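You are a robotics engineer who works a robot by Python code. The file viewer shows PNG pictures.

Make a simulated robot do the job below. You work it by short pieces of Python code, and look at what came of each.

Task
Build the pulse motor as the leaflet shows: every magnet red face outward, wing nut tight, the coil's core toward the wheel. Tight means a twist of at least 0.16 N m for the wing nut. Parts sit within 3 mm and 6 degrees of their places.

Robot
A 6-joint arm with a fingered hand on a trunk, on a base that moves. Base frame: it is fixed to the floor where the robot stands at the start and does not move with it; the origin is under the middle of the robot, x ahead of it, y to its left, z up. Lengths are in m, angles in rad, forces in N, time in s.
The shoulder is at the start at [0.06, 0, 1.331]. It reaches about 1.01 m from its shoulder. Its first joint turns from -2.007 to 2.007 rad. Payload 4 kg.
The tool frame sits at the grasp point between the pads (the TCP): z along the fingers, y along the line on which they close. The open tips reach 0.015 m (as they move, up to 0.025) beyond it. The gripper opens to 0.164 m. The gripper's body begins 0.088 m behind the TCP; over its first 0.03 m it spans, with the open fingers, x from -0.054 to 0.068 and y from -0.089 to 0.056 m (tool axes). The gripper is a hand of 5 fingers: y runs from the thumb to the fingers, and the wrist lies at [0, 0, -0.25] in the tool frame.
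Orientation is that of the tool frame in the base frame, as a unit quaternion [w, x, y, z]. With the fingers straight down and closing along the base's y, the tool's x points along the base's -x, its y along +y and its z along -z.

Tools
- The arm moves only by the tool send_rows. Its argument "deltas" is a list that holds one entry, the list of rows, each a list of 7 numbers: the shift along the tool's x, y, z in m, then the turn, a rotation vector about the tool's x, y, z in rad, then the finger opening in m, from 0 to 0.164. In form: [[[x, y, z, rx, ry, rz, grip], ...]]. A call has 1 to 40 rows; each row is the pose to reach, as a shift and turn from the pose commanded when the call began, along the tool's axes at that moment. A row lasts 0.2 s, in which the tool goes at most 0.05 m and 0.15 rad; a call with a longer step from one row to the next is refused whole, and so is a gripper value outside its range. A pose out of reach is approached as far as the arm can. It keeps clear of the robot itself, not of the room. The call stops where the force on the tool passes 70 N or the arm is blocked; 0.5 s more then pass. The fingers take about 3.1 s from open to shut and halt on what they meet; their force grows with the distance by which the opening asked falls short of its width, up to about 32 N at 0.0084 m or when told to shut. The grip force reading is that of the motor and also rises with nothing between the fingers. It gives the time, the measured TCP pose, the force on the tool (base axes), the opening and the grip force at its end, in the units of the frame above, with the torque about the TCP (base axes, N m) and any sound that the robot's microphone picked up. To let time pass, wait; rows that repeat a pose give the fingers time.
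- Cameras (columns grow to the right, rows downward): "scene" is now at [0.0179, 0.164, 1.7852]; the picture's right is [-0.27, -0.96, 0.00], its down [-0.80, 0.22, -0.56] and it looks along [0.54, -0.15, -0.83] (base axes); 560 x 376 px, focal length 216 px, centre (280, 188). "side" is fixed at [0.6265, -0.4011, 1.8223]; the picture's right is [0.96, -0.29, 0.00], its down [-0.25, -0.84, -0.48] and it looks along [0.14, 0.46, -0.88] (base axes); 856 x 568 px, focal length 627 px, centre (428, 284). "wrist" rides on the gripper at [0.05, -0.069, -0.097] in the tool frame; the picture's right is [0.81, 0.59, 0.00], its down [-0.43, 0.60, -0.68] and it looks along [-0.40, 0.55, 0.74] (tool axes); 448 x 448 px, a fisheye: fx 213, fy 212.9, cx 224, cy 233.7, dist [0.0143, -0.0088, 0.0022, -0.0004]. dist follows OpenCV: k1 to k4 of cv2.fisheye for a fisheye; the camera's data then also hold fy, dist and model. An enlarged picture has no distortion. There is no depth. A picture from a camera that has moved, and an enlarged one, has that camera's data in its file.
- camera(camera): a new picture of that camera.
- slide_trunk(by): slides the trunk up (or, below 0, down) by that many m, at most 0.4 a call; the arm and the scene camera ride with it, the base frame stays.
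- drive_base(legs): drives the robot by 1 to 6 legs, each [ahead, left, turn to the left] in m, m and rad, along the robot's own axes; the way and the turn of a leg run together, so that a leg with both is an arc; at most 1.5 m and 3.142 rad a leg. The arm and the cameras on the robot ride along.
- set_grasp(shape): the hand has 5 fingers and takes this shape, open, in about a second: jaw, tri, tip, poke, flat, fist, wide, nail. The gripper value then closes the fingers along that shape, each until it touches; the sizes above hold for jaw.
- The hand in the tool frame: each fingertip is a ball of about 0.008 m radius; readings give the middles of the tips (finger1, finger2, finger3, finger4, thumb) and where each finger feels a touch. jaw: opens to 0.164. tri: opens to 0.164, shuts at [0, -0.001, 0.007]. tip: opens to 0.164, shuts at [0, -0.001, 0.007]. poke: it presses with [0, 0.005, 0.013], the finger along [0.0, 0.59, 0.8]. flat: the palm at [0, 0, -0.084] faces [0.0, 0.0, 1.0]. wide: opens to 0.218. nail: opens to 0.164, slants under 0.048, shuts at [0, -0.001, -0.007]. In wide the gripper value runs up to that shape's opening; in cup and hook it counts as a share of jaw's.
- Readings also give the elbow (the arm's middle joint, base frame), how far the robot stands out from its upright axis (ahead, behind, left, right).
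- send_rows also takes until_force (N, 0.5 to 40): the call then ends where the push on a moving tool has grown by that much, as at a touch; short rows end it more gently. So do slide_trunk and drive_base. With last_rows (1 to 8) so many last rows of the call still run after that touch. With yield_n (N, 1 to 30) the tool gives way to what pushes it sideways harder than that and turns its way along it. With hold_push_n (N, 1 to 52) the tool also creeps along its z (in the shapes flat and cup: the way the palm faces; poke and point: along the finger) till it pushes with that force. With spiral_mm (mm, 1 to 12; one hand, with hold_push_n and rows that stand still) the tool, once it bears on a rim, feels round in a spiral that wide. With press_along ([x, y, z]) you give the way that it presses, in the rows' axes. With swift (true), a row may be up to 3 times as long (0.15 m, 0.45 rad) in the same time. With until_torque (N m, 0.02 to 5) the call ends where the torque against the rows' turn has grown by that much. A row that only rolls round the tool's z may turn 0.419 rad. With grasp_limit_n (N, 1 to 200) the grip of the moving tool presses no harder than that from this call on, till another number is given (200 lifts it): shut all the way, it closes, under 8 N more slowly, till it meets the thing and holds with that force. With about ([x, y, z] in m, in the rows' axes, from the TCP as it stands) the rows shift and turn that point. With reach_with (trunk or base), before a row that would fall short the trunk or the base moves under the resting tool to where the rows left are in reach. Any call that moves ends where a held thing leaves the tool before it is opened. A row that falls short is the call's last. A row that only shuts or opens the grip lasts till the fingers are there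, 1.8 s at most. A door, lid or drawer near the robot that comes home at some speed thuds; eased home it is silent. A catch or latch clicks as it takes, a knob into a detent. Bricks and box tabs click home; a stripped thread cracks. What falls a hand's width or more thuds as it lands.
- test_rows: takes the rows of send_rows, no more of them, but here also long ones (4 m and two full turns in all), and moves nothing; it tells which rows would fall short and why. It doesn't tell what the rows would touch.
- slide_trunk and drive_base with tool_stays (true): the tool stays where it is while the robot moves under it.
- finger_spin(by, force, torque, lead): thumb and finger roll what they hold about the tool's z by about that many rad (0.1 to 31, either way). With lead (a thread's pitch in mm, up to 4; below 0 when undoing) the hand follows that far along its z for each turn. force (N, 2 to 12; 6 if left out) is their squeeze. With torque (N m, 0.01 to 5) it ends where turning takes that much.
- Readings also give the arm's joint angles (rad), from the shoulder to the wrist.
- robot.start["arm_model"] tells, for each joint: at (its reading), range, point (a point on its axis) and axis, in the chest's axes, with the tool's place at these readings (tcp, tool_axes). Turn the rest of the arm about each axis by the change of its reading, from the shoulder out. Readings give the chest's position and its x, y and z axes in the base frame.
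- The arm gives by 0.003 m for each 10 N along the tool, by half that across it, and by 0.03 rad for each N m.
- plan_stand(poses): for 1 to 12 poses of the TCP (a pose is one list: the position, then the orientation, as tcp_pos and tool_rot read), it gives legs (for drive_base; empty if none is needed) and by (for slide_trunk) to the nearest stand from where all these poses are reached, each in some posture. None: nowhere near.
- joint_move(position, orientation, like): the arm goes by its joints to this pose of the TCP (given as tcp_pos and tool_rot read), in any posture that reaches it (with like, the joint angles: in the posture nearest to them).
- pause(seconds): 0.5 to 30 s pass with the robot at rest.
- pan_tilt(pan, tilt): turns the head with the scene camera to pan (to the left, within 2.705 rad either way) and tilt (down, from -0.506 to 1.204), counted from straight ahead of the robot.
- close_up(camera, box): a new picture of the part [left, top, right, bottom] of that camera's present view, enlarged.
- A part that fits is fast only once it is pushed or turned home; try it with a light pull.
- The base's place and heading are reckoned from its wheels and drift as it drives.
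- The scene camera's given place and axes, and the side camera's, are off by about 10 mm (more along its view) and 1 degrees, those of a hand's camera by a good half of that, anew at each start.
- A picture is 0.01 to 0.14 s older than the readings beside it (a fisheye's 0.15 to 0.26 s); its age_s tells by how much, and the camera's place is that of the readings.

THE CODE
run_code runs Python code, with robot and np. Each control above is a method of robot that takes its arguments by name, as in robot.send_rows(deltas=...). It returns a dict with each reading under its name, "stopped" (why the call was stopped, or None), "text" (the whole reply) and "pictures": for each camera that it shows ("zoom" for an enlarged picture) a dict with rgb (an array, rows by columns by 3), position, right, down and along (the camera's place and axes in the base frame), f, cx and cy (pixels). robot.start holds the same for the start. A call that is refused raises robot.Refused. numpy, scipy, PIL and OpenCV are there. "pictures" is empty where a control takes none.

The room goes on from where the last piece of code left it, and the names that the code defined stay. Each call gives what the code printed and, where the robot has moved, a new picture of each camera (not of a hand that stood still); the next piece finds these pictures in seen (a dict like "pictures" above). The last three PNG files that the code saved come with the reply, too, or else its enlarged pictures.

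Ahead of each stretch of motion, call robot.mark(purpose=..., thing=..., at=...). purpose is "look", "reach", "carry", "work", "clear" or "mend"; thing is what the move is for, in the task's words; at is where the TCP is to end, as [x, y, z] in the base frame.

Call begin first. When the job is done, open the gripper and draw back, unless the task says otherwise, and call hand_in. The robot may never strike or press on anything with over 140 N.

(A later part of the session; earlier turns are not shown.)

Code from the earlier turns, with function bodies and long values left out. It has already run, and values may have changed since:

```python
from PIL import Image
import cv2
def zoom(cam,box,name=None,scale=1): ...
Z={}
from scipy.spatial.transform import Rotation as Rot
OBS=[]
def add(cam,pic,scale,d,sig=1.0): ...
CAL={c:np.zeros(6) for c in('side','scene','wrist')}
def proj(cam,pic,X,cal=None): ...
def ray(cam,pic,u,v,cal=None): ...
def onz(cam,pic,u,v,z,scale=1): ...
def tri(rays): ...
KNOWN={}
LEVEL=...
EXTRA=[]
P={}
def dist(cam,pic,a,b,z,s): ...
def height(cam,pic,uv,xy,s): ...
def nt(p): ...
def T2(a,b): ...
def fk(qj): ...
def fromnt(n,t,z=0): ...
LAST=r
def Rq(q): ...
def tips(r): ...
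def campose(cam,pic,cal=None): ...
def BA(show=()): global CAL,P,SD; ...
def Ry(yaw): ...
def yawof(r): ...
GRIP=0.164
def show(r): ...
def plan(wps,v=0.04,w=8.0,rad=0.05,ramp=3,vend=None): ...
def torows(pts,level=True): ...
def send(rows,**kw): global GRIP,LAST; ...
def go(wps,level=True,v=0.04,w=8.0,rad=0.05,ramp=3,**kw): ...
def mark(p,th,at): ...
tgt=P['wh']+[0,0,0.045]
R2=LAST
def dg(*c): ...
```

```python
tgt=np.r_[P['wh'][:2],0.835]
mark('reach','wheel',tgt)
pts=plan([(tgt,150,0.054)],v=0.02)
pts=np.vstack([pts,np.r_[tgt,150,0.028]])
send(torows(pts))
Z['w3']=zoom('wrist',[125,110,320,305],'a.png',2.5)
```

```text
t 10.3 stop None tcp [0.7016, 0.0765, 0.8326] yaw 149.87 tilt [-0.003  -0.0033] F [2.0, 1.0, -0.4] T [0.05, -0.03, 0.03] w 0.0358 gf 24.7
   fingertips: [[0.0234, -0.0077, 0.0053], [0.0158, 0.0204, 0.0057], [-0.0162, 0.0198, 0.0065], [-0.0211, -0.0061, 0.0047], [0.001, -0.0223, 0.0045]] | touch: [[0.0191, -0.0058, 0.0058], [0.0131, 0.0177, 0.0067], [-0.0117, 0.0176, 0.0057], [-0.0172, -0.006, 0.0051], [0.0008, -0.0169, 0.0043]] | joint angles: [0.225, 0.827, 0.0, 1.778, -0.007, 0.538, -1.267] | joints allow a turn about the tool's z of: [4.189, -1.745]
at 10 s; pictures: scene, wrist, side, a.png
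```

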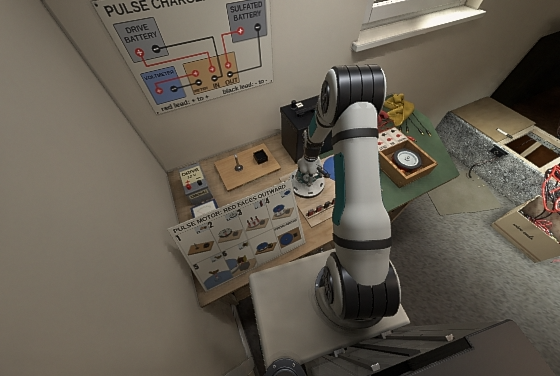

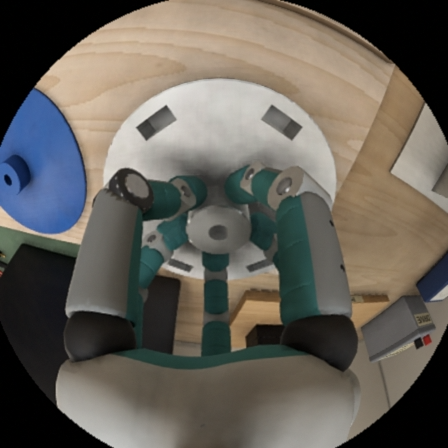

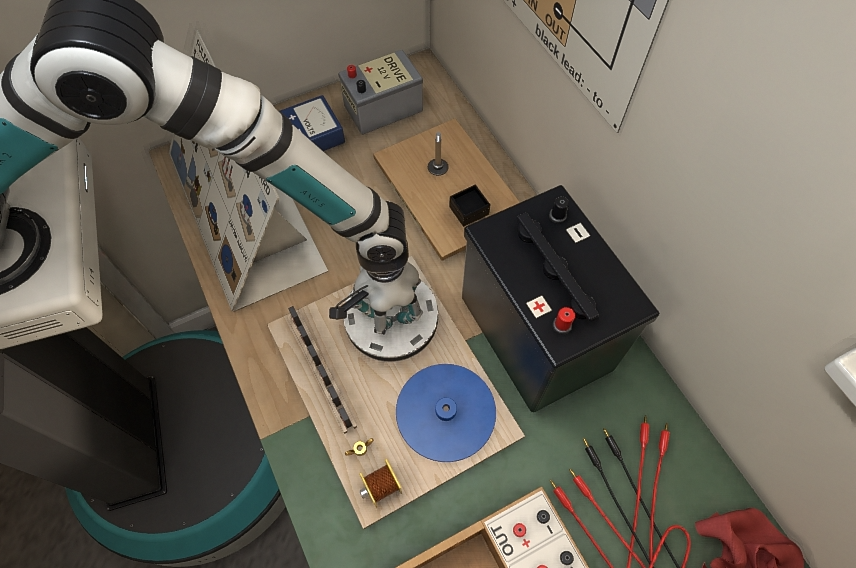

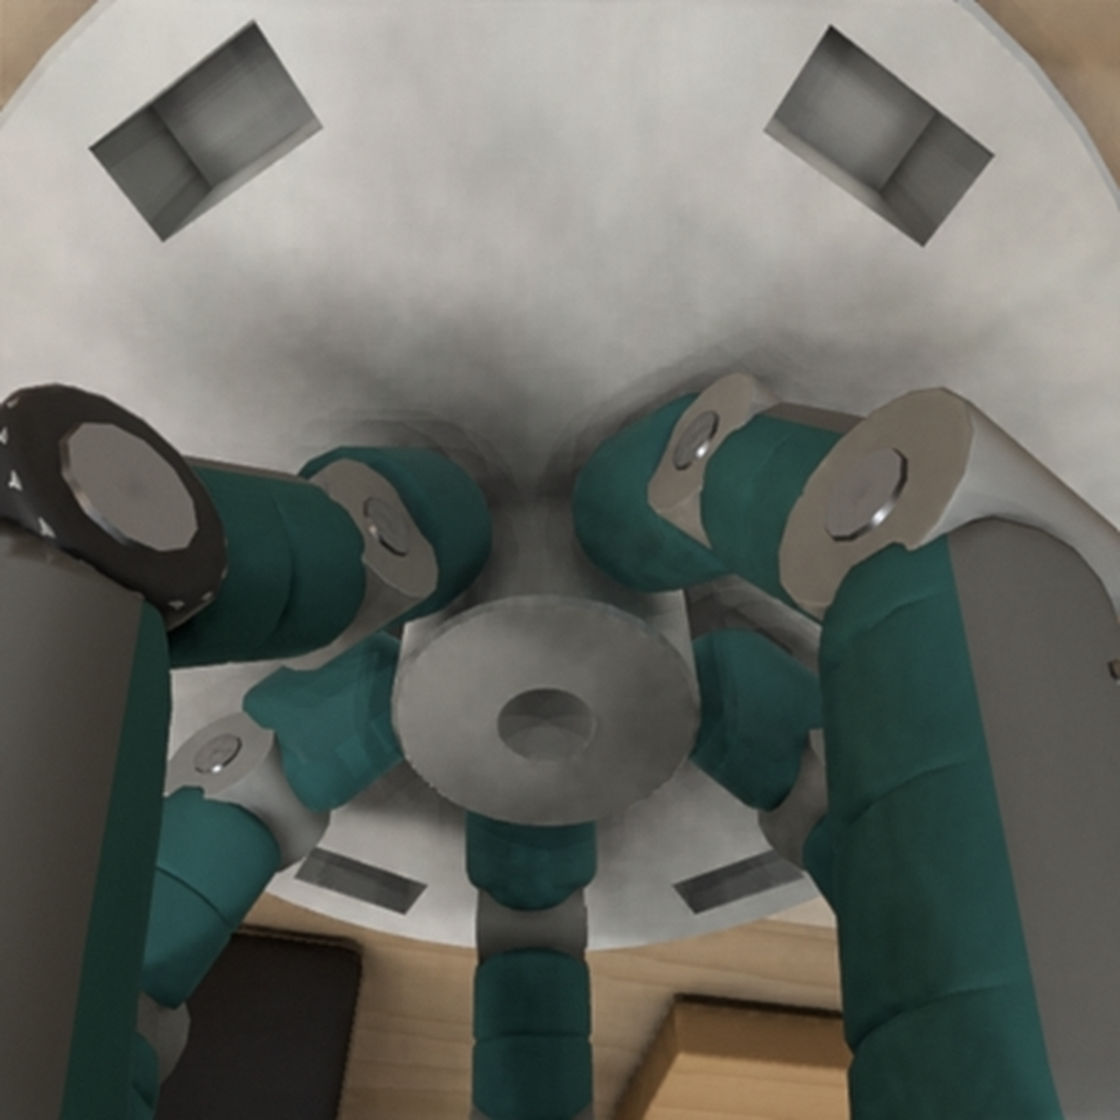

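```python
R3=LAST
def totool(X,r): return (np.asarray(X)-np.array(r['tcp_pos']))@Rq(r['tool_rot'])
def circ(p):
    p=np.array(p)[:,:2];A=np.c_[2*p,np.ones(len(p))];s=np.linalg.lstsq(A,(p**2).sum(1),rcond=None)[0];return s[:2],np.sqrt(s[2]+s[:2]@s[:2])
print(circ(LAST['touch']),circ(LAST['fingertips']),'pred',totool(P['wh'],LAST))
o3=dict(pF=dg((89,148),(255,19),(324,128),(163,242)),pA=dg((830,24),(995,155),(923,247),(763,130)),wh=(547,724),pD=dg((315,848),(427,886),(405,914),(294,876)))
for n,uv in o3.items(): print(n,(onz('wrist',Z['w3'],*uv,P[n][2],2.5)-P[n])*1000)
for i in range(3):
    r=robot.camera(camera='wrist');p=r['pictures']['wrist'];print(r.get('tcp_pos'),r.get('tool_rot'),p['position'],p['along'],totool(p['position'],LAST))
print(Z['w3']['position'],Z['w3']['along'])
Z['s3']=zoom('side',[320,263,465,365],'a.png',1.5)
for n in ['pA','pF','pE','pD']: print(n,proj('side',Z['s3'],P[n])*1.5)
```

```text
(array([0.0009, 0.0024]), np.float64(0.01970942804710311)) (array([0.001, 0.002]), np.float64(0.024127312669232272)) pred [ 0.0017  0.0007 -0.0066]
pF [ 1.0484 -0.6001  0.    ]
pA [ 0.9355 -0.6234  0.    ]
wh [ 0.994  -0.4557  0.    ]
pD [ 1.5169 -0.4886  0.    ]
None None [0.624  0.0441 0.9301] [ 0.6175  0.2721 -0.7381] [ 0.0509 -0.0674 -0.0972]
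None None [0.624  0.0441 0.9301] [ 0.6175  0.2721 -0.7381] [ 0.0509 -0.0674 -0.0972]
None None [0.624  0.0441 0.9301] [ 0.6175  0.2721 -0.7381] [ 0.0509 -0.0674 -0.0972]
[0.624  0.0441 0.9301] [ 0.6175  0.2721 -0.7381]
pA [299.4485 464.5579]
pF [506.7115 698.7384]
pE [840.8721 639.662 ]
pD [952.5271 352.3686]
at 10 s; pictures: a.png
```

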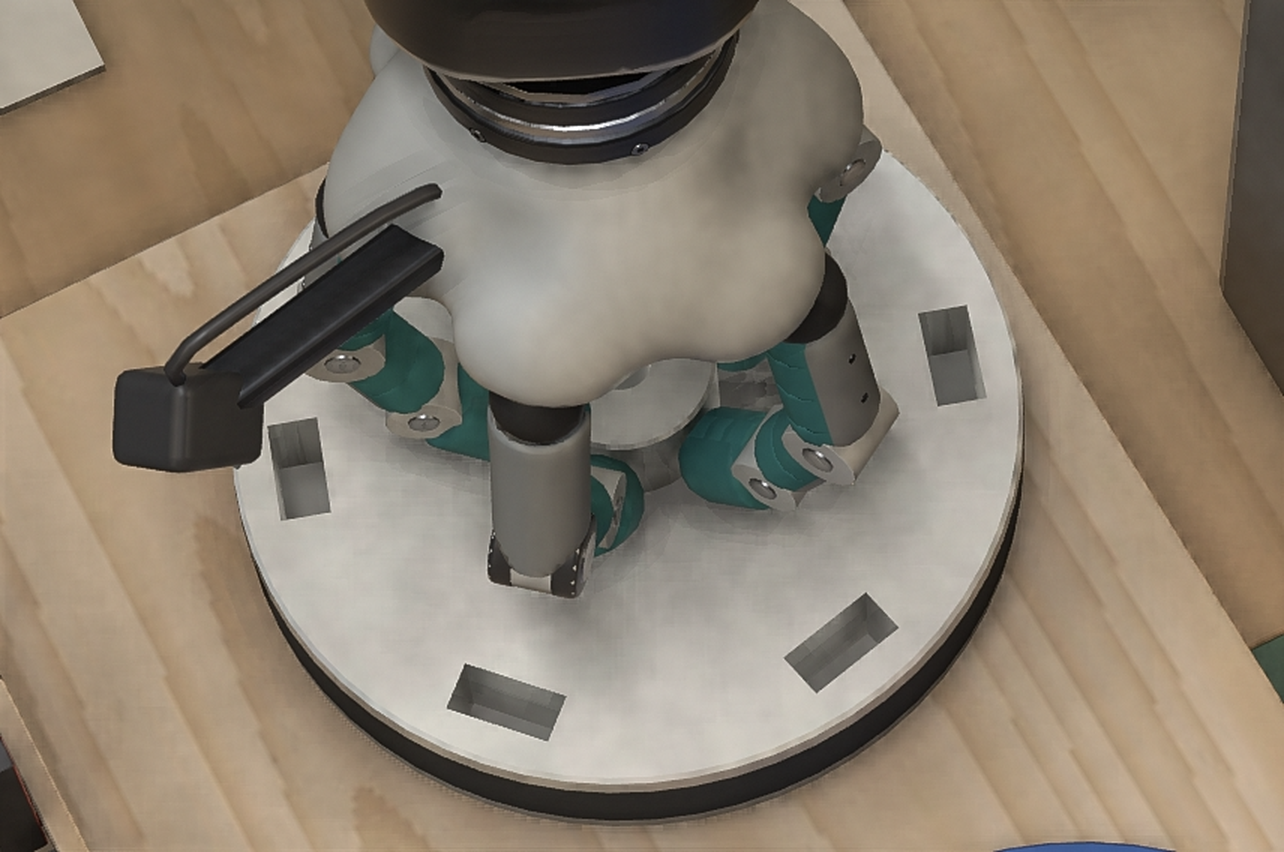

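```python
for r,z in [(robot.start,Z['w_all']),(R2,Z['w2_wheel']),(R3,Z['w3'])]:
    for p in ([r['pictures']['wrist']] if 'wrist' in r['pictures'] else [])+[z]:
        R=Rq(r['tool_rot']);print(totool(p['position'],r),p['right']@R,p['along']@R)
print(R3['text'])
```

```text
[ 0.0498 -0.069  -0.0967] [0.8078 0.5894 0.0012] [-0.3999  0.5466  0.7358]
[ 0.0498 -0.069  -0.0967] [0.8078 0.5894 0.0012] [-0.3999  0.5466  0.7358]
[ 0.0498 -0.0686 -0.095 ] [0.8089 0.5879 0.0026] [-0.3995  0.5463  0.7361]
[ 0.0509 -0.0674 -0.0972] [0.8097 0.5869 0.0007] [-0.3982  0.5485  0.7353]
time: 10.3
tcp_pos: [0.7016, 0.0765, 0.8326]
tool_rot: [-0.001, 0.26, 0.966, -0.002]
ft_force: [2.0, 1.0, -0.4]
ft_torque: [0.05, -0.03, 0.03]
gripper_width: 0.0358
finger_force: 24.7
shape: jaw
fingertips: [[0.0234, -0.0077, 0.0053], [0.0158, 0.0204, 0.0057], [-0.0162, 0.0198, 0.0065], [-0.0211, -0.0061, 0.0047], [0.001, -0.0223, 0.0045]]
touch: [[0.0191, -0.0058, 0.0058], [0.0131, 0.0177, 0.0067], [-0.0117, 0.0176, 0.0057], [-0.0172, -0.006, 0.0051], [0.0008, -0.0169, 0.0043]]
joint angles: [0.225, 0.827, 0.0, 1.778, -0.007, 0.538, -1.267]
elbow: [0.4676, 0.1337, 1.4092]
joints allow a turn about the tool's z of: [4.189, -1.745]
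trunk travel left (down, up): [-0.729, 0.261]
robot x, y, heading: [0.1294, 0.1948, -0.003]
stands out: [0.641, 0.337, 0.309, 0.309]
chest position: [0.1311, 0.1975, 1.1997]
chest axes: [[1.0, -0.0024, -0.0021], [0.0024, 1.0, -0.0005], [0.0021, 0.0004, 1.0]]
head pan, tilt: [-0.271, 0.981]
at 10 s; pictures: none, as the robot has not moved
```

```python
el=np.radians(47.37);az=np.radians(126)
a_=np.array([np.cos(el)*np.cos(az),np.cos(el)*np.sin(az),np.sin(el)]);r_=np.array([np.sin(az),-np.cos(az),0]);d_=np.cross(a_,r_)
RC=np.array([r_,d_,a_]).T;PC=np.array([0.04996,-0.06877,-0.0968])
def posefrom(p):
    R=np.array([p['right'],p['down'],p['along']]).T;U,_,Vt=np.linalg.svd(R);R=U@Vt@RC.T
    return p['position']-R@PC,R
def pose(): return posefrom(robot.camera(camera='wrist')['pictures']['wrist'])
for k in ['w_all','w1_wheel','w2_wheel','w3']:
    p,R=posefrom(Z[k]);print(k,p,R[:,2],np.degrees(np.arctan2(R[1,0],R[0,0])))
def over(cam,pic,X,name,s=2.5,rad=None,gamma=1):
    im=cv2.resize((((pic['rgb']/255.)**gamma)*255).astype('uint8'),None,fx=s,fy=s,interpolation=cv2.INTER_CUBIC)
    c,_=campose(cam,pic)
    for x in X:
        u=proj(cam,pic,x)*s-0.5
        if not np.all(np.abs(u)<5000): continue
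        cv2.circle(im,(int(u[0]*16),int(u[1]*16)),2*16,(255,255,0),-1,cv2.LINE_AA,4)
        if rad:
            d=(x-c)/np.linalg.norm(x-c);e1=np.cross(d,[0,0,1.]);e1/=np.linalg.norm(e1);e2=np.cross(d,e1)
            cc=proj(cam,pic,np.array([x+rad*(np.cos(a)*e1+np.sin(a)*e2) for a in np.linspace(0,6.3,40)]))*s
            cv2.polylines(im,[cc.astype(np.int32)],False,(255,255,0),1,cv2.LINE_AA)
    Image.fromarray(im).save(name)
for k,r,nm in [('w3',R3,'a.png'),('w2_wheel',R2,'b.png')]:
    p,R=posefrom(Z[k]);over('wrist',Z[k],p+np.array(r['fingertips'])@R.T,nm,rad=0.009)
p,R=posefrom(Z['w1_wheel']);print(proj('wrist',Z['w1_wheel'],p+R@np.array([-0.0533,0.0726,0.0075]))*2.5)
p,R=posefrom(Z['w3']);print('hub in tool',(onz('wrist',Z['w3'],547,724,P['wh'][2],2.5)-p)@R)
```

```text
w_all [ 0.4074 -0.2841  1.1219] [-0.0011 -0.0008 -1.    ] 179.99897576042508
w1_wheel [ 0.5338 -0.0872  0.9932] [-0.0018  0.0002 -1.    ] 179.88244684874348
w2_wheel [0.6978 0.0792 0.8847] [-0.0004  0.0018 -1.    ] 149.8593413207156
w3 [0.7015 0.0782 0.833 ] [-0.0021 -0.0037 -1.    ] 149.93593226126822
[ 782.1753 1001.4741]
hub in tool [-0.0004 -0.0006 -0.0062]
at 10 s; pictures: a.png, b.png
```

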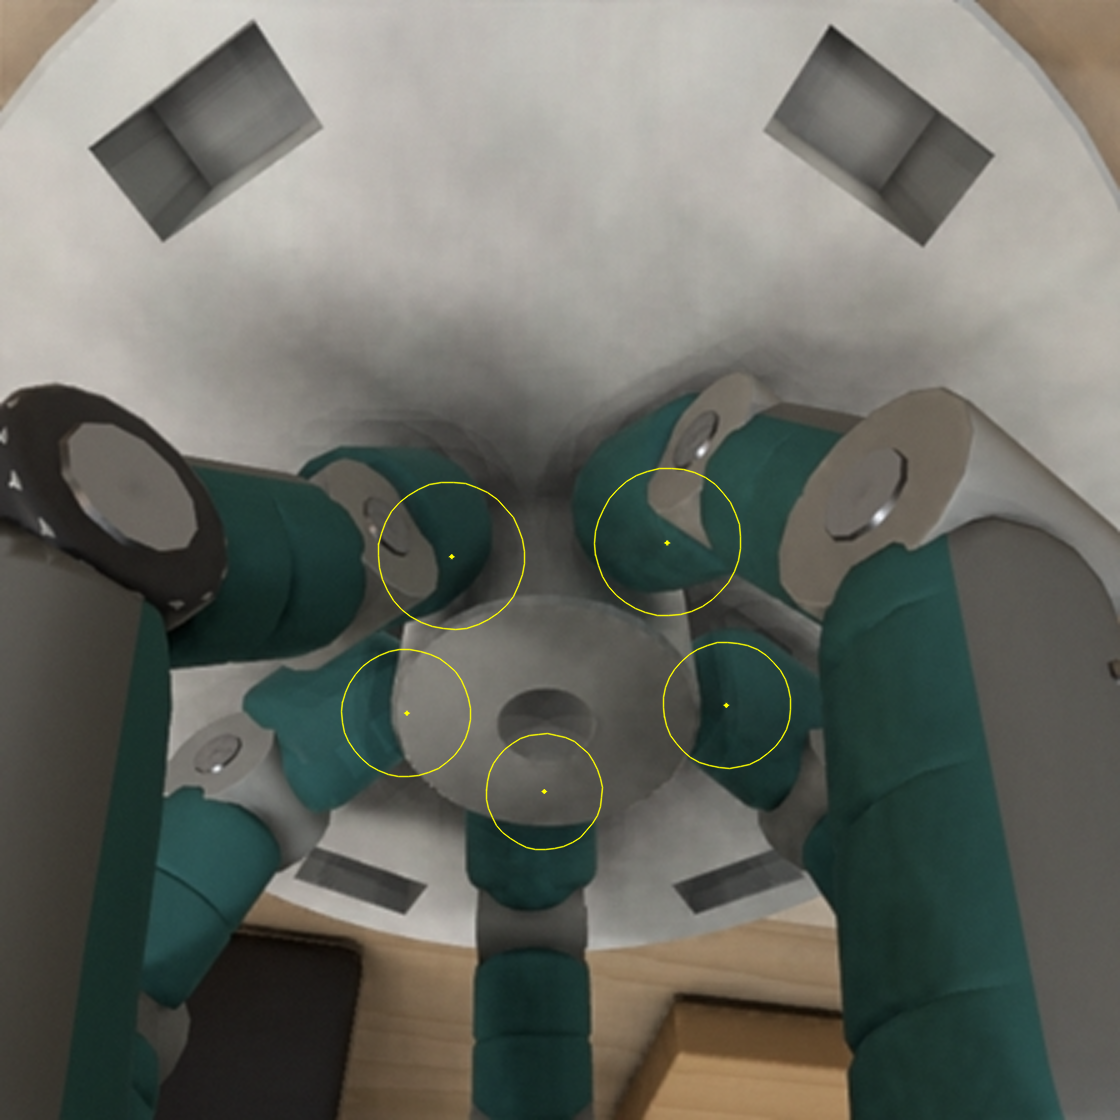

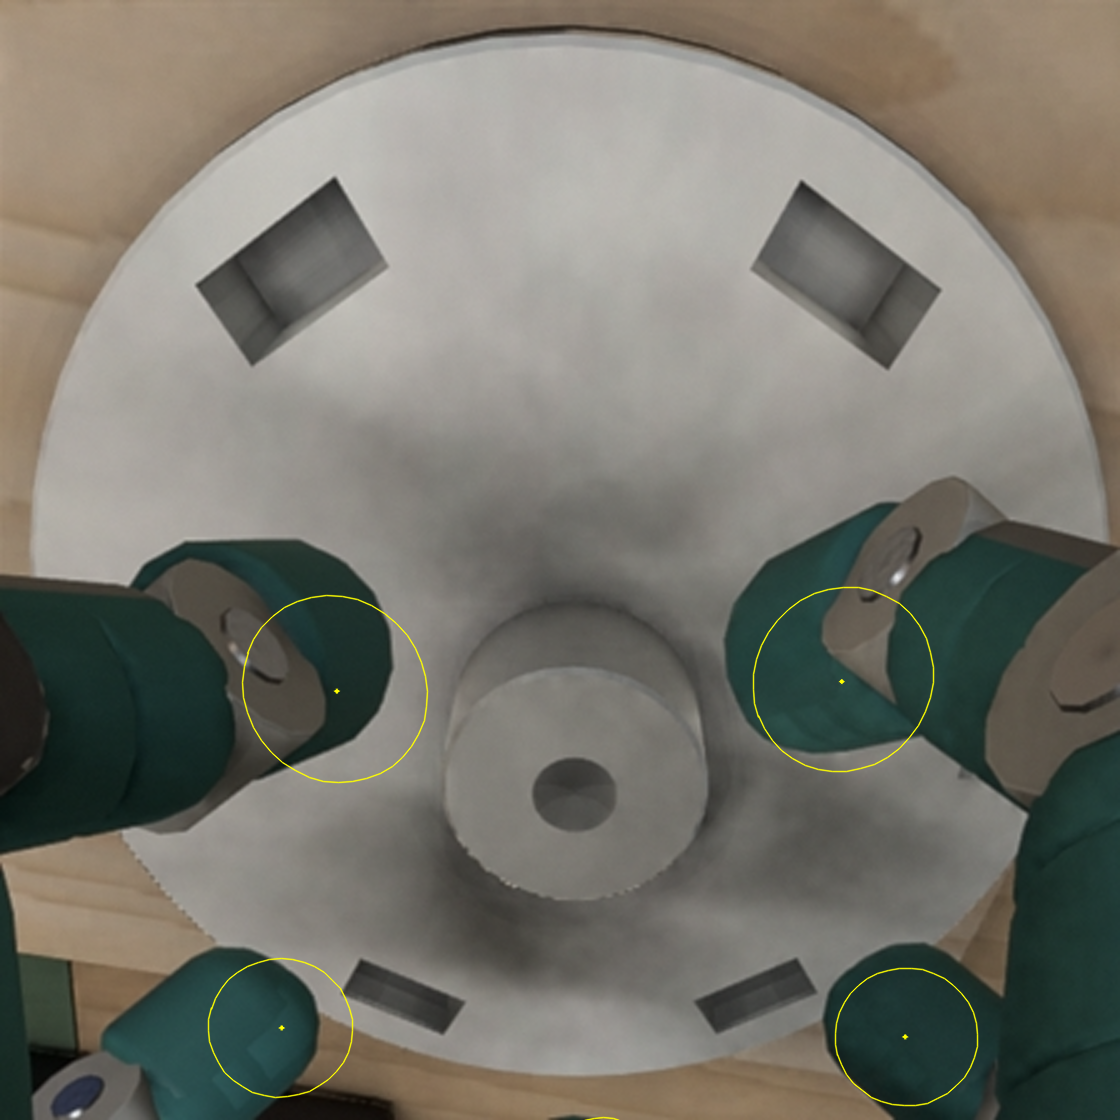

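```python
from scipy.sparse import lil_matrix
SG={'side':[.008,.008,.012,.012,.012,.012],'scene':[.007,.007,.012,.012,.012,.012],'wrist':[.004,.004,.006,.008,.008,.008],'ep':[.005,.005,.0005,.0005,.0005,.008]}
def setpk(pk,*keys,s=(.0005,.001)):
    SG[pk]=[s[0]]*3+[s[1]]*3;CAL.setdefault(pk,np.zeros(6))
    for k in keys: Z[k]['pk']=pk
setpk('k0','w_all');setpk('k1','w1_wheel','w1_base','w1_mag');setpk('k2','w2_wheel','w2_base','w2_blue');setpk('k3','w3')
def rv2m(v):
    th=np.sqrt(v@v)+1e-12;k=v/th;K=np.array([[0,-k[2],k[1]],[k[2],0,-k[0]],[-k[1],k[0],0]]);return np.eye(3)+np.sin(th)*K+(1-np.cos(th))*K@K
def campose(cam,pic,cal=None):
    cal=cal or CAL;e=cal[cam]
    if '_R' not in pic:
        R=np.array([pic['right'],pic['down'],pic['along']]).T
        U,_,Vt=np.linalg.svd(R);pic['_R']=U@Vt
    R=pic['_R']
    c,R=pic['position']+R@e[:3], R@rv2m(e[3:])
    if 'pk' in pic:
        k=cal[pic['pk']];c=c+k[:3];R=rv2m(k[3:])@R
    if cam!='side' and pic.get('ep',1)==0:
        E=rv2m(cal['ep'][3:]);c=E@c+cal['ep'][:3];R=E@R
    return c,R
def raw(pic): return {k:v for k,v in pic.items() if k!='pk'}
def BA(show=()):
    global CAL,P
    names=sorted({o[2] for o in OBS})
    X0=[]
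    for n in names:
        if n in P: X0.append(P[n])
        elif n in KNOWN: X0.append(KNOWN[n][0])
        else: X0.append(tri([ray(o[0],o[1],o[3],o[4]) for o in OBS if o[2]==n]))
    idx={n:i for i,n in enumerate(names)}
    cams=list(SG);N=6*len(cams)
    groups={}
    for o in OBS: groups.setdefault((o[0],id(o[1])),[]).append(o)
    G=[(g[0][0],g[0][1],np.array([idx[o[2]] for o in g]),np.array([[o[3],o[4]] for o in g]),np.array([o[5] for o in g]),g) for g in groups.values()]
    sgv=np.concatenate([SG[c] for c in cams])
    def res(x):
        cal={c:x[6*i:6*i+6] for i,c in enumerate(cams)};X=x[N:].reshape(-1,3)
        r=[((proj(c,p,X[ii],cal)-uv)/s[:,None]).ravel() for c,p,ii,uv,s,_ in G]
        r.append(x[:N]/sgv)
        for L in LEVEL:
            z=X[[idx[n] for n in L if n in idx],2];r.append((z-z.mean())/0.0003)
        for n,(p,s) in KNOWN.items():
            if n in idx: r.append((X[idx[n]]-p)/s)
        for f in EXTRA: r.append(np.atleast_1d(f(lambda n:X[idx[n]])))
        return np.concatenate(r)
    x=np.r_[np.concatenate([CAL[c] for c in cams]),np.ravel(X0)]
    for it in range(5):
        r0=res(x);J=np.array([(res(x+1e-6*e)-r0)/1e-6 for e in np.eye(len(x))]).T if it in(0,2) else J
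        w=1/np.sqrt(1+(r0/2.5)**2) if it else np.ones(len(r0))
        H=J.T@(J*w[:,None]);x=x-np.linalg.solve(H,J.T@(w*r0))
    CAL={c:x[6*i:6*i+6] for i,c in enumerate(cams)}
    X=x[N:].reshape(-1,3);P={n:X[idx[n]] for n in names}
    sdall=np.sqrt(np.diag(np.linalg.inv(H)));sd=sdall[N:].reshape(-1,3)
    print('chi2',(res(x)**2).sum(),'dof',len(r0)-len(x))
    for i,c in enumerate(cams): print(c,np.round(CAL[c]*1000,1),np.round(sdall[6*i:6*i+6]*1000,1) if i<3 else '')
    for c,p,ii,uv,sg_,g in G:
        e=proj(c,p,X[ii])-uv
        bad=[(o[2],np.round(ee,1).tolist()) for o,ee in zip(g,e) if np.linalg.norm(ee)>2.5*o[5]]
        if bad: print('  bad',c,[k for k in Z if Z[k] is p],bad)
    for n in show: print(n,np.round(P[n],4),np.round(sd[idx[n]]*1000,1))
add('wrist',Z['w3'],2.5,{'q'+k:v for k,v in o3.items()},0.6)
add('side',Z['s3'],1.5,dict(qpA=dg((268,425),(317,417),(331,513),(281,521)),qpF=dg((465,663),(567,696),(549,742),(447,708)),qpD=dg((919,313),(967,305),(987,398),(938,406))),0.7)
for k in o3: P['q'+k]=P[k].copy()
EXTRA.append(lambda X:np.r_[np.concatenate([(X('q'+k)-X(k)-X('qwh')+X('wh')) for k in('pA','pF','pD')]),X('qwh')[2]-X('wh')[2]]/0.00015)
p,R=posefrom(Z['w3'])
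KNOWN['hubt']=(p+R@np.array([0.001,0.0022,-0.006]),np.array([.0005,.0005,.05]));add('wrist',raw(Z['w3']),2.5,dict(hubt=(547,724)),0.6)
EXTRA.append(lambda X:(X('hubt')[2]-X('wh')[2])/0.0005)
p,R=posefrom(Z['w2_wheel']);tp=p+np.array(R2['fingertips'])@R.T
for i,nm in [(0,'f1'),(1,'f2'),(3,'f4'),(4,'th')]: KNOWN['k2'+nm]=(tp[i],0.0015)
add('wrist',raw(Z['w2_wheel']),2.5,dict(k2th=(295,639),k2f1=(821,655),k2f4=(243,1023),k2f2=(900,1018)),1)
BA(['wh','qwh','pA','sp','bh','m1','m6','nut','h_mm','t_mm','b_mm'])
p,R=posefrom(Z['w3']);print((P['hubt']-p)@R)
```

```text
chi2 86.48365054038061 dof 247
side [  1.1   0.7  -2.5 -11.4   0.5  13.5] [2.9 2.7 2.5 2.4 2.8 2.8]
scene [ 0.1  1.6  8.5  8.2 -6.4 17.6] [2.4 2.6 2.7 2.5 2.3 2.5]
wrist [ 3.6  2.8 -4.  -2.5  9.   6.1] [0.5 0.8 1.2 1.5 2.  2.6]
ep [-2.6  0.   0.1 -0.  -0.  -2. ] 
k0 [-0.   0.1  0.3  0.5  0.3  0.7] 
k1 [ 0.4 -0.1 -0.1 -0.6 -0.4 -0.6] 
k2 [ 0.1 -0.   0.2  0.2 -0.4 -0.1] 
k3 [-0.6 -0.2 -0.2 -0.   0.5 -0.1] 
wh [0.7016 0.081  0.8394] [0.7 0.6 1.3]
qwh [0.7014 0.0803 0.8394] [0.7 0.6 1.3]
pA [0.6313 0.0889 0.8157] [0.7 0.6 1.3]
sp [0.8843 0.3762 0.9016] [1.5 1.3 1.5]
bh [ 0.7419 -0.1143  0.812 ] [0.8 0.7 1.5]
m1 [0.5366 0.1239 0.8334] [0.8 0.8 1.3]
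m6 [ 0.5781 -0.0812  0.8335] [0.7 0.6 1.3]
nut [ 0.5884 -0.133   0.8021] [0.7 0.7 1.5]
h_mm [0.8867 0.2218 0.8364] [1.2 1.1 1.4]
t_mm [ 0.5622 -0.2516  0.7885] [1.  0.8 1.4]
b_mm [0.827  0.1709 0.7994] [1.1 0.9 1.4]
[ 0.0007  0.0022 -0.0066]
at 10 s; pictures: none, as the robot has not moved
```

```python
W0=robot.camera(camera='wrist')['pictures']['wrist']
def vpic(p,yaw):
    R=Ry(yaw);Rc=R@RC
    d={k:W0[k] for k in('f','fy','cx','cy','dist','model')};d.update(position=p+R@PC,right=Rc[:,0],down=Rc[:,1],along=Rc[:,2]);return d
sp=P['sp'];print('to spindle',np.degrees(np.arctan2(*(sp-P['wh'])[[1,0]])))
for d in (0.12,0.14,0.16,0.2):
  for azm in (45,55):
    for yaw in (138.6,150):
        p=sp-d*np.array([np.cos(np.radians(azm)),np.sin(np.radians(azm)),0]);p[2]=0.958
        print(d,azm,yaw,p,np.round(proj('wrist',vpic(p,yaw),np.array([sp,sp-[0,0,.03]]))).ravel())
```

```text
to spindle 58.23568352849025
0.12 45 138.6 [0.7995 0.2913 0.958 ] [274. 259. 270. 241.]
0.12 45 150 [0.7995 0.2913 0.958 ] [255. 265. 253. 247.]
0.12 55 138.6 [0.8155 0.2779 0.958 ] [290. 251. 285. 234.]
0.12 55 150 [0.8155 0.2779 0.958 ] [272. 260. 268. 242.]
0.14 45 138.6 [0.7853 0.2772 0.958 ] [280. 268. 276. 250.]
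0.14 45 150 [0.7853 0.2772 0.958 ] [259. 274. 257. 256.]
0.14 55 138.6 [0.804  0.2615 0.958 ] [298. 259. 292. 242.]
0.14 55 150 [0.804  0.2615 0.958 ] [278. 269. 274. 251.]
0.16 45 138.6 [0.7712 0.263  0.958 ] [285. 275. 281. 258.]
0.16 45 150 [0.7712 0.263  0.958 ] [263. 282. 260. 265.]
0.16 55 138.6 [0.7926 0.2451 0.958 ] [305. 267. 299. 249.]
0.16 55 150 [0.7926 0.2451 0.958 ] [283. 276. 279. 259.]
0.2 45 138.6 [0.7429 0.2347 0.958 ] [294. 288. 290. 272.]
0.2 45 150 [0.7429 0.2347 0.958 ] [269. 296. 266. 280.]
0.2 55 138.6 [0.7696 0.2123 0.958 ] [316. 279. 311. 263.]
0.2 55 150 [0.7696 0.2123 0.958 ] [291. 290. 287. 273.]
at 10 s; pictures: none, as the robot has not moved
```

```python
def upd():
    global CP,CR,CY
    CP,CR=pose();y=np.degrees(np.arctan2(CR[1,0],CR[0,0]));g=yawof(LAST);CY=y+360*round((g-y)/360)
def show(r):
    print('t',r['time'],'stop',r['stopped'],'tcp',CP,'yaw %.2f'%CY,'tilt',np.round(CR[:2,2],4),'F',r['ft_force'],'T',r['ft_torque'],'w',r['gripper_width'],'gf',r['finger_force'])
    ex=[l for l in r['text'].split('\n') if l.split(':')[0] not in('time','tcp_pos','tool_rot','ft_force','ft_torque','gripper_width','finger_force','shape','elbow','trunk travel left (down, up)','robot x, y, heading','stands out','chest axes','head pan, tilt','chest position',"joints allow a turn about the tool's z of")]
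    print('   '+' | '.join(ex))
def plan(wps,v=0.04,w=8.0,rad=0.05,ramp=3):
    K=[np.r_[CP,CY,GRIP]]+[np.r_[p,y,g] for p,y,g in wps]
    D=[K[0]]
    for i in range(1,len(K)-1):
        a,b,c=K[i-1],K[i],K[i+1]
        ri=rad[i-1] if np.ndim(rad) else rad
        la,lc=np.linalg.norm((a-b)[:3])+1e-9,np.linalg.norm((c-b)[:3])+1e-9
        p0=b+(a-b)*min(.5,ri/la);p2=b+(c-b)*min(.5,ri/lc)
        D+=list(np.linspace(D[-1],p0,40)[1:])
        D+=[(1-u)**2*p0+2*u*(1-u)*b+u*u*p2 for u in np.linspace(0,1,40)[1:]]
    D+=list(np.linspace(D[-1],K[-1],60)[1:]);D=np.array(D)
    d=np.diff(D,axis=0)
    s=np.r_[0,np.cumsum(np.maximum.reduce([np.linalg.norm(d[:,:3],axis=1)/v,abs(d[:,3])/w,abs(d[:,4])/0.0105])+1e-9)]
    S=s[-1];n=1
    while True:
        sp=np.array([min(1,(i+1)/(ramp+.0),(n-i)/(ramp+.0)) for i in range(n)])
        if sp.sum()>=S: break
        n+=1
    u=np.cumsum(sp)/sp.sum()*S
    return np.array([np.interp(u,s,D[:,k]) for k in range(5)]).T
def torows(pts,level=True):
    rows=[]
    for x in pts:
        rv=Rot.from_matrix(CR.T@Ry(x[3])).as_rotvec() if level else CR.T@np.array([0,0,np.radians(x[3]-CY)])
        rows.append([float(a) for a in np.r_[CR.T@(x[:3]-CP),rv,np.clip(x[4],0,.164)]])
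    return rows
def did(r):
    global LAST
    LAST=r;upd();show(r);return r
def send(rows,**kw):
    global GRIP
    r=robot.send_rows(deltas=[rows],**kw);GRIP=rows[-1][6];did(r)
upd()
GRIP=0.026
tgt=np.array([0.764,0.242,0.958])
mark('carry','wheel',[sp[0],sp[1],0.86])
go([(CP+[0,0,0.09],150,GRIP),(tgt,150,GRIP)],v=0.03,rad=0.06,level=False)
```

```text
t 13.5 stop None tcp [0.7629 0.2423 0.9569] yaw 149.72 tilt [-0.0036 -0.0073] F [-0.4, 0.6, -4.8] T [-0.02, 0.0, 0.03] w 0.036 gf 32.4
   fingertips: [[0.0234, -0.0077, 0.0053], [0.0158, 0.0204, 0.0057], [-0.0162, 0.0198, 0.0065], [-0.0211, -0.0061, 0.0047], [0.0001, -0.0209, 0.0038]] | touch: [[0.0192, -0.0069, 0.0058], [0.0133, 0.0177, 0.0059], [-0.0119, 0.0168, 0.0062], [-0.0162, -0.0045, 0.0049], [0.0007, -0.0169, 0.0042]] | joint angles: [-0.082, 0.675, 0.0, 1.635, -0.007, 0.833, -0.96]
at 14 s; pictures: scene, wrist, side
```

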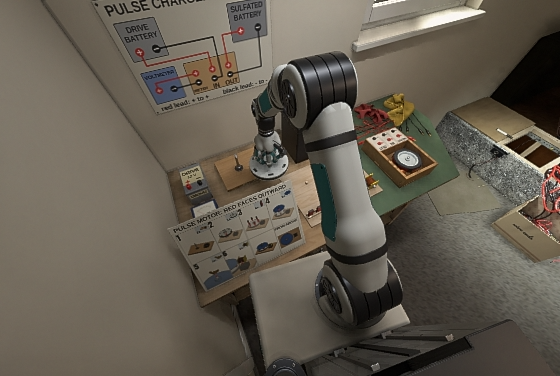

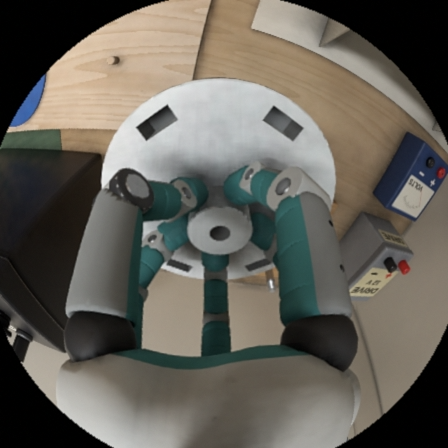

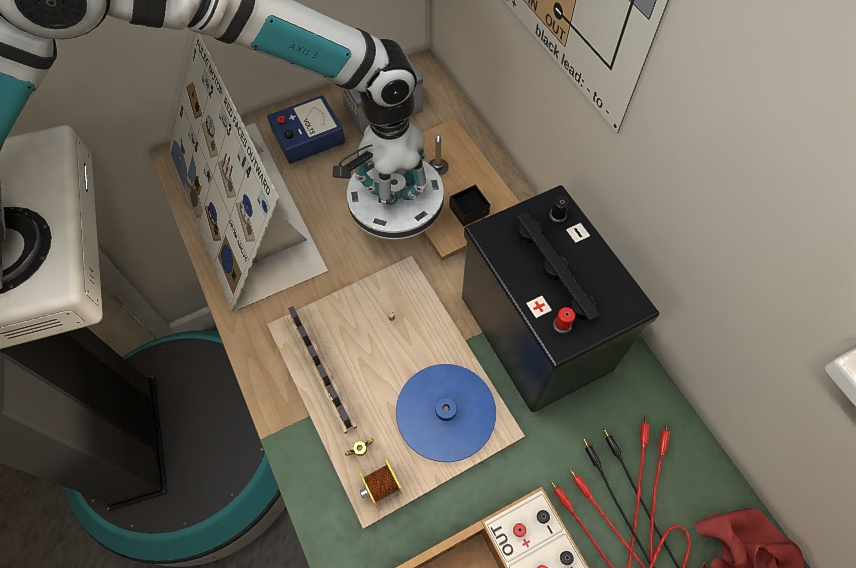

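```python
R4=LAST
Z['w4_sp']=zoom('wrist',[240,250,300,310],'a.png',2.5)
Z['w4']=zoom('wrist',[125,100,320,295],'b.png',2.5)
Z['s4']=zoom('side',[325,125,470,245],'c.png',1.5)
print(proj('wrist',Z['w4_sp'],P['sp'])*2.5)
```

```text
[585.1829 703.9857]
at 14 s; pictures: a.png, b.png, c.png
```

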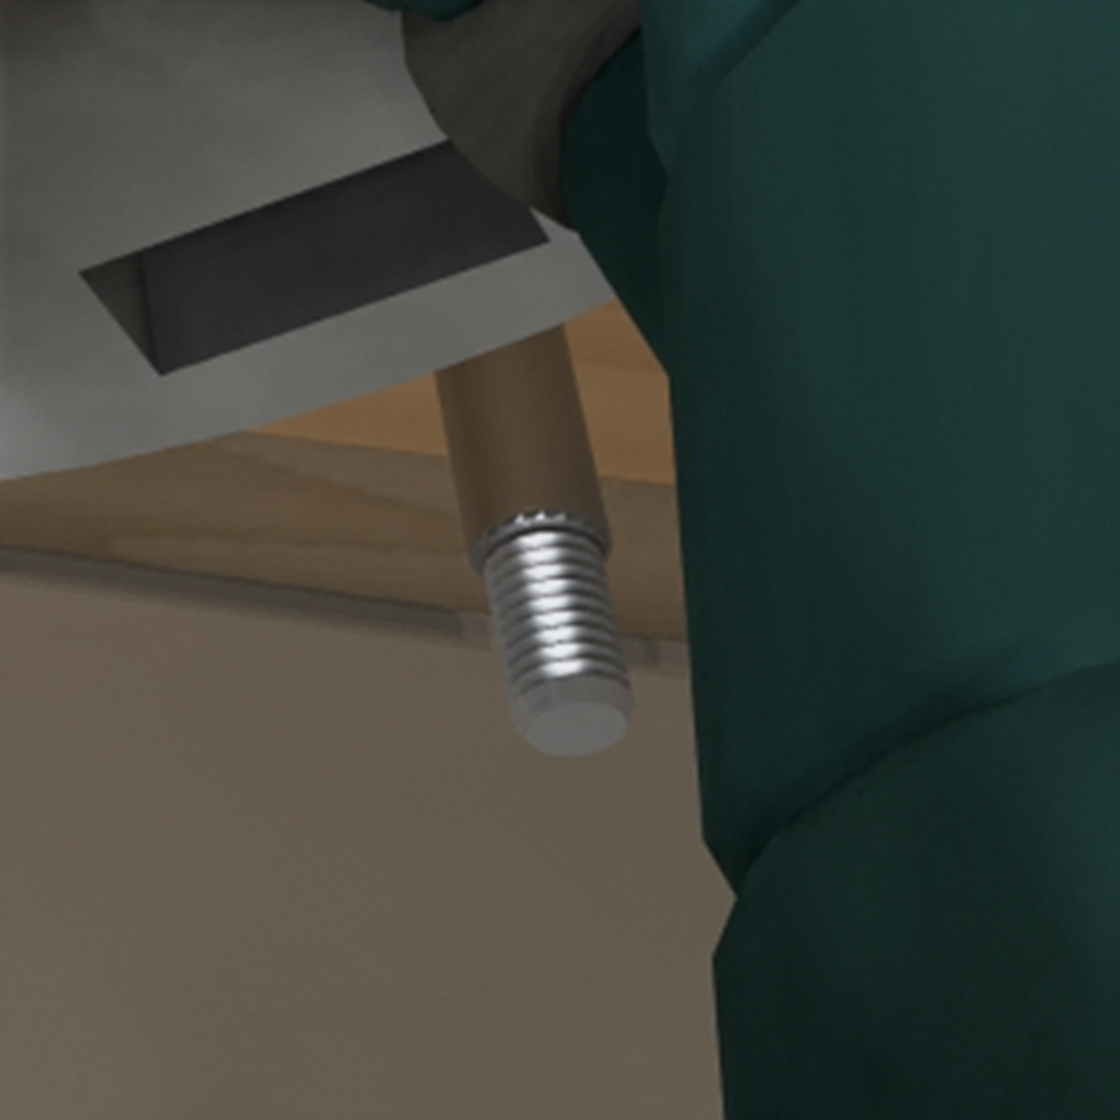

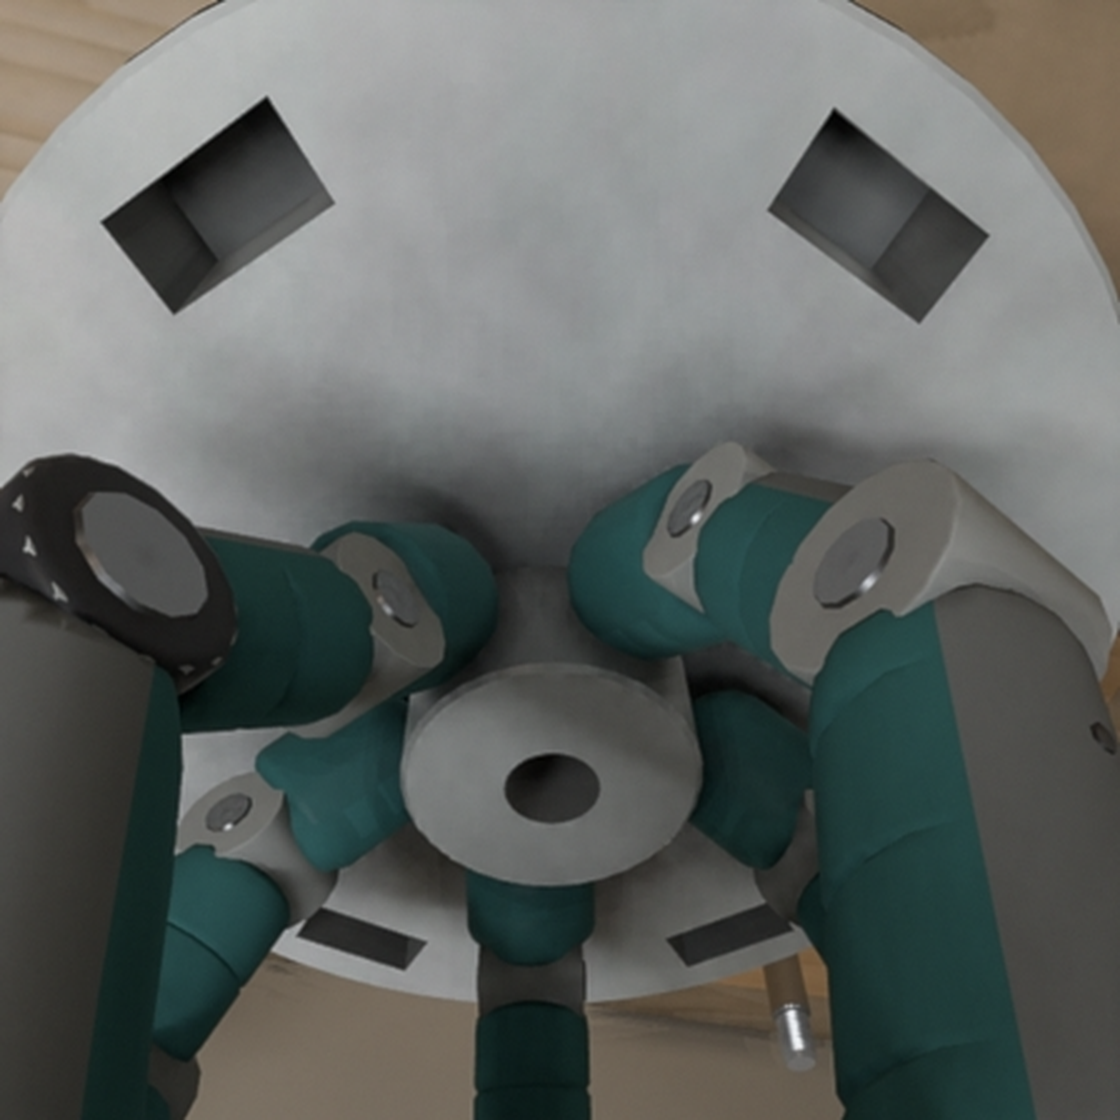

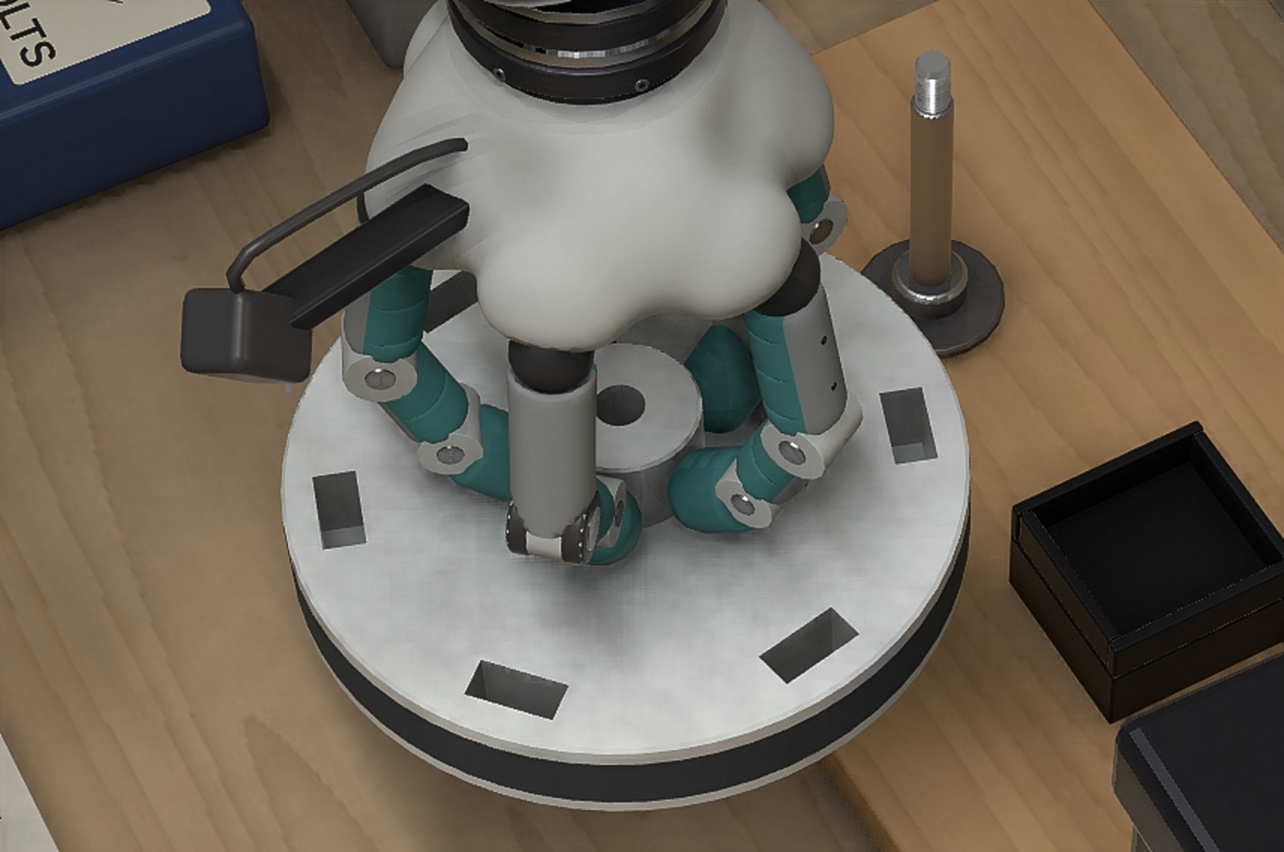

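```python
Z['c4']=zoom('scene',[222,138,297,190],'a.png',2)
Z['w4_peg']=zoom('wrist',[95,35,215,100],'b.png',2.5)
Z['s4_peg']=zoom('side',[340,250,480,340],'c.png',1.5)
```

```text
at 14 s; pictures: a.png, b.png, c.png
```

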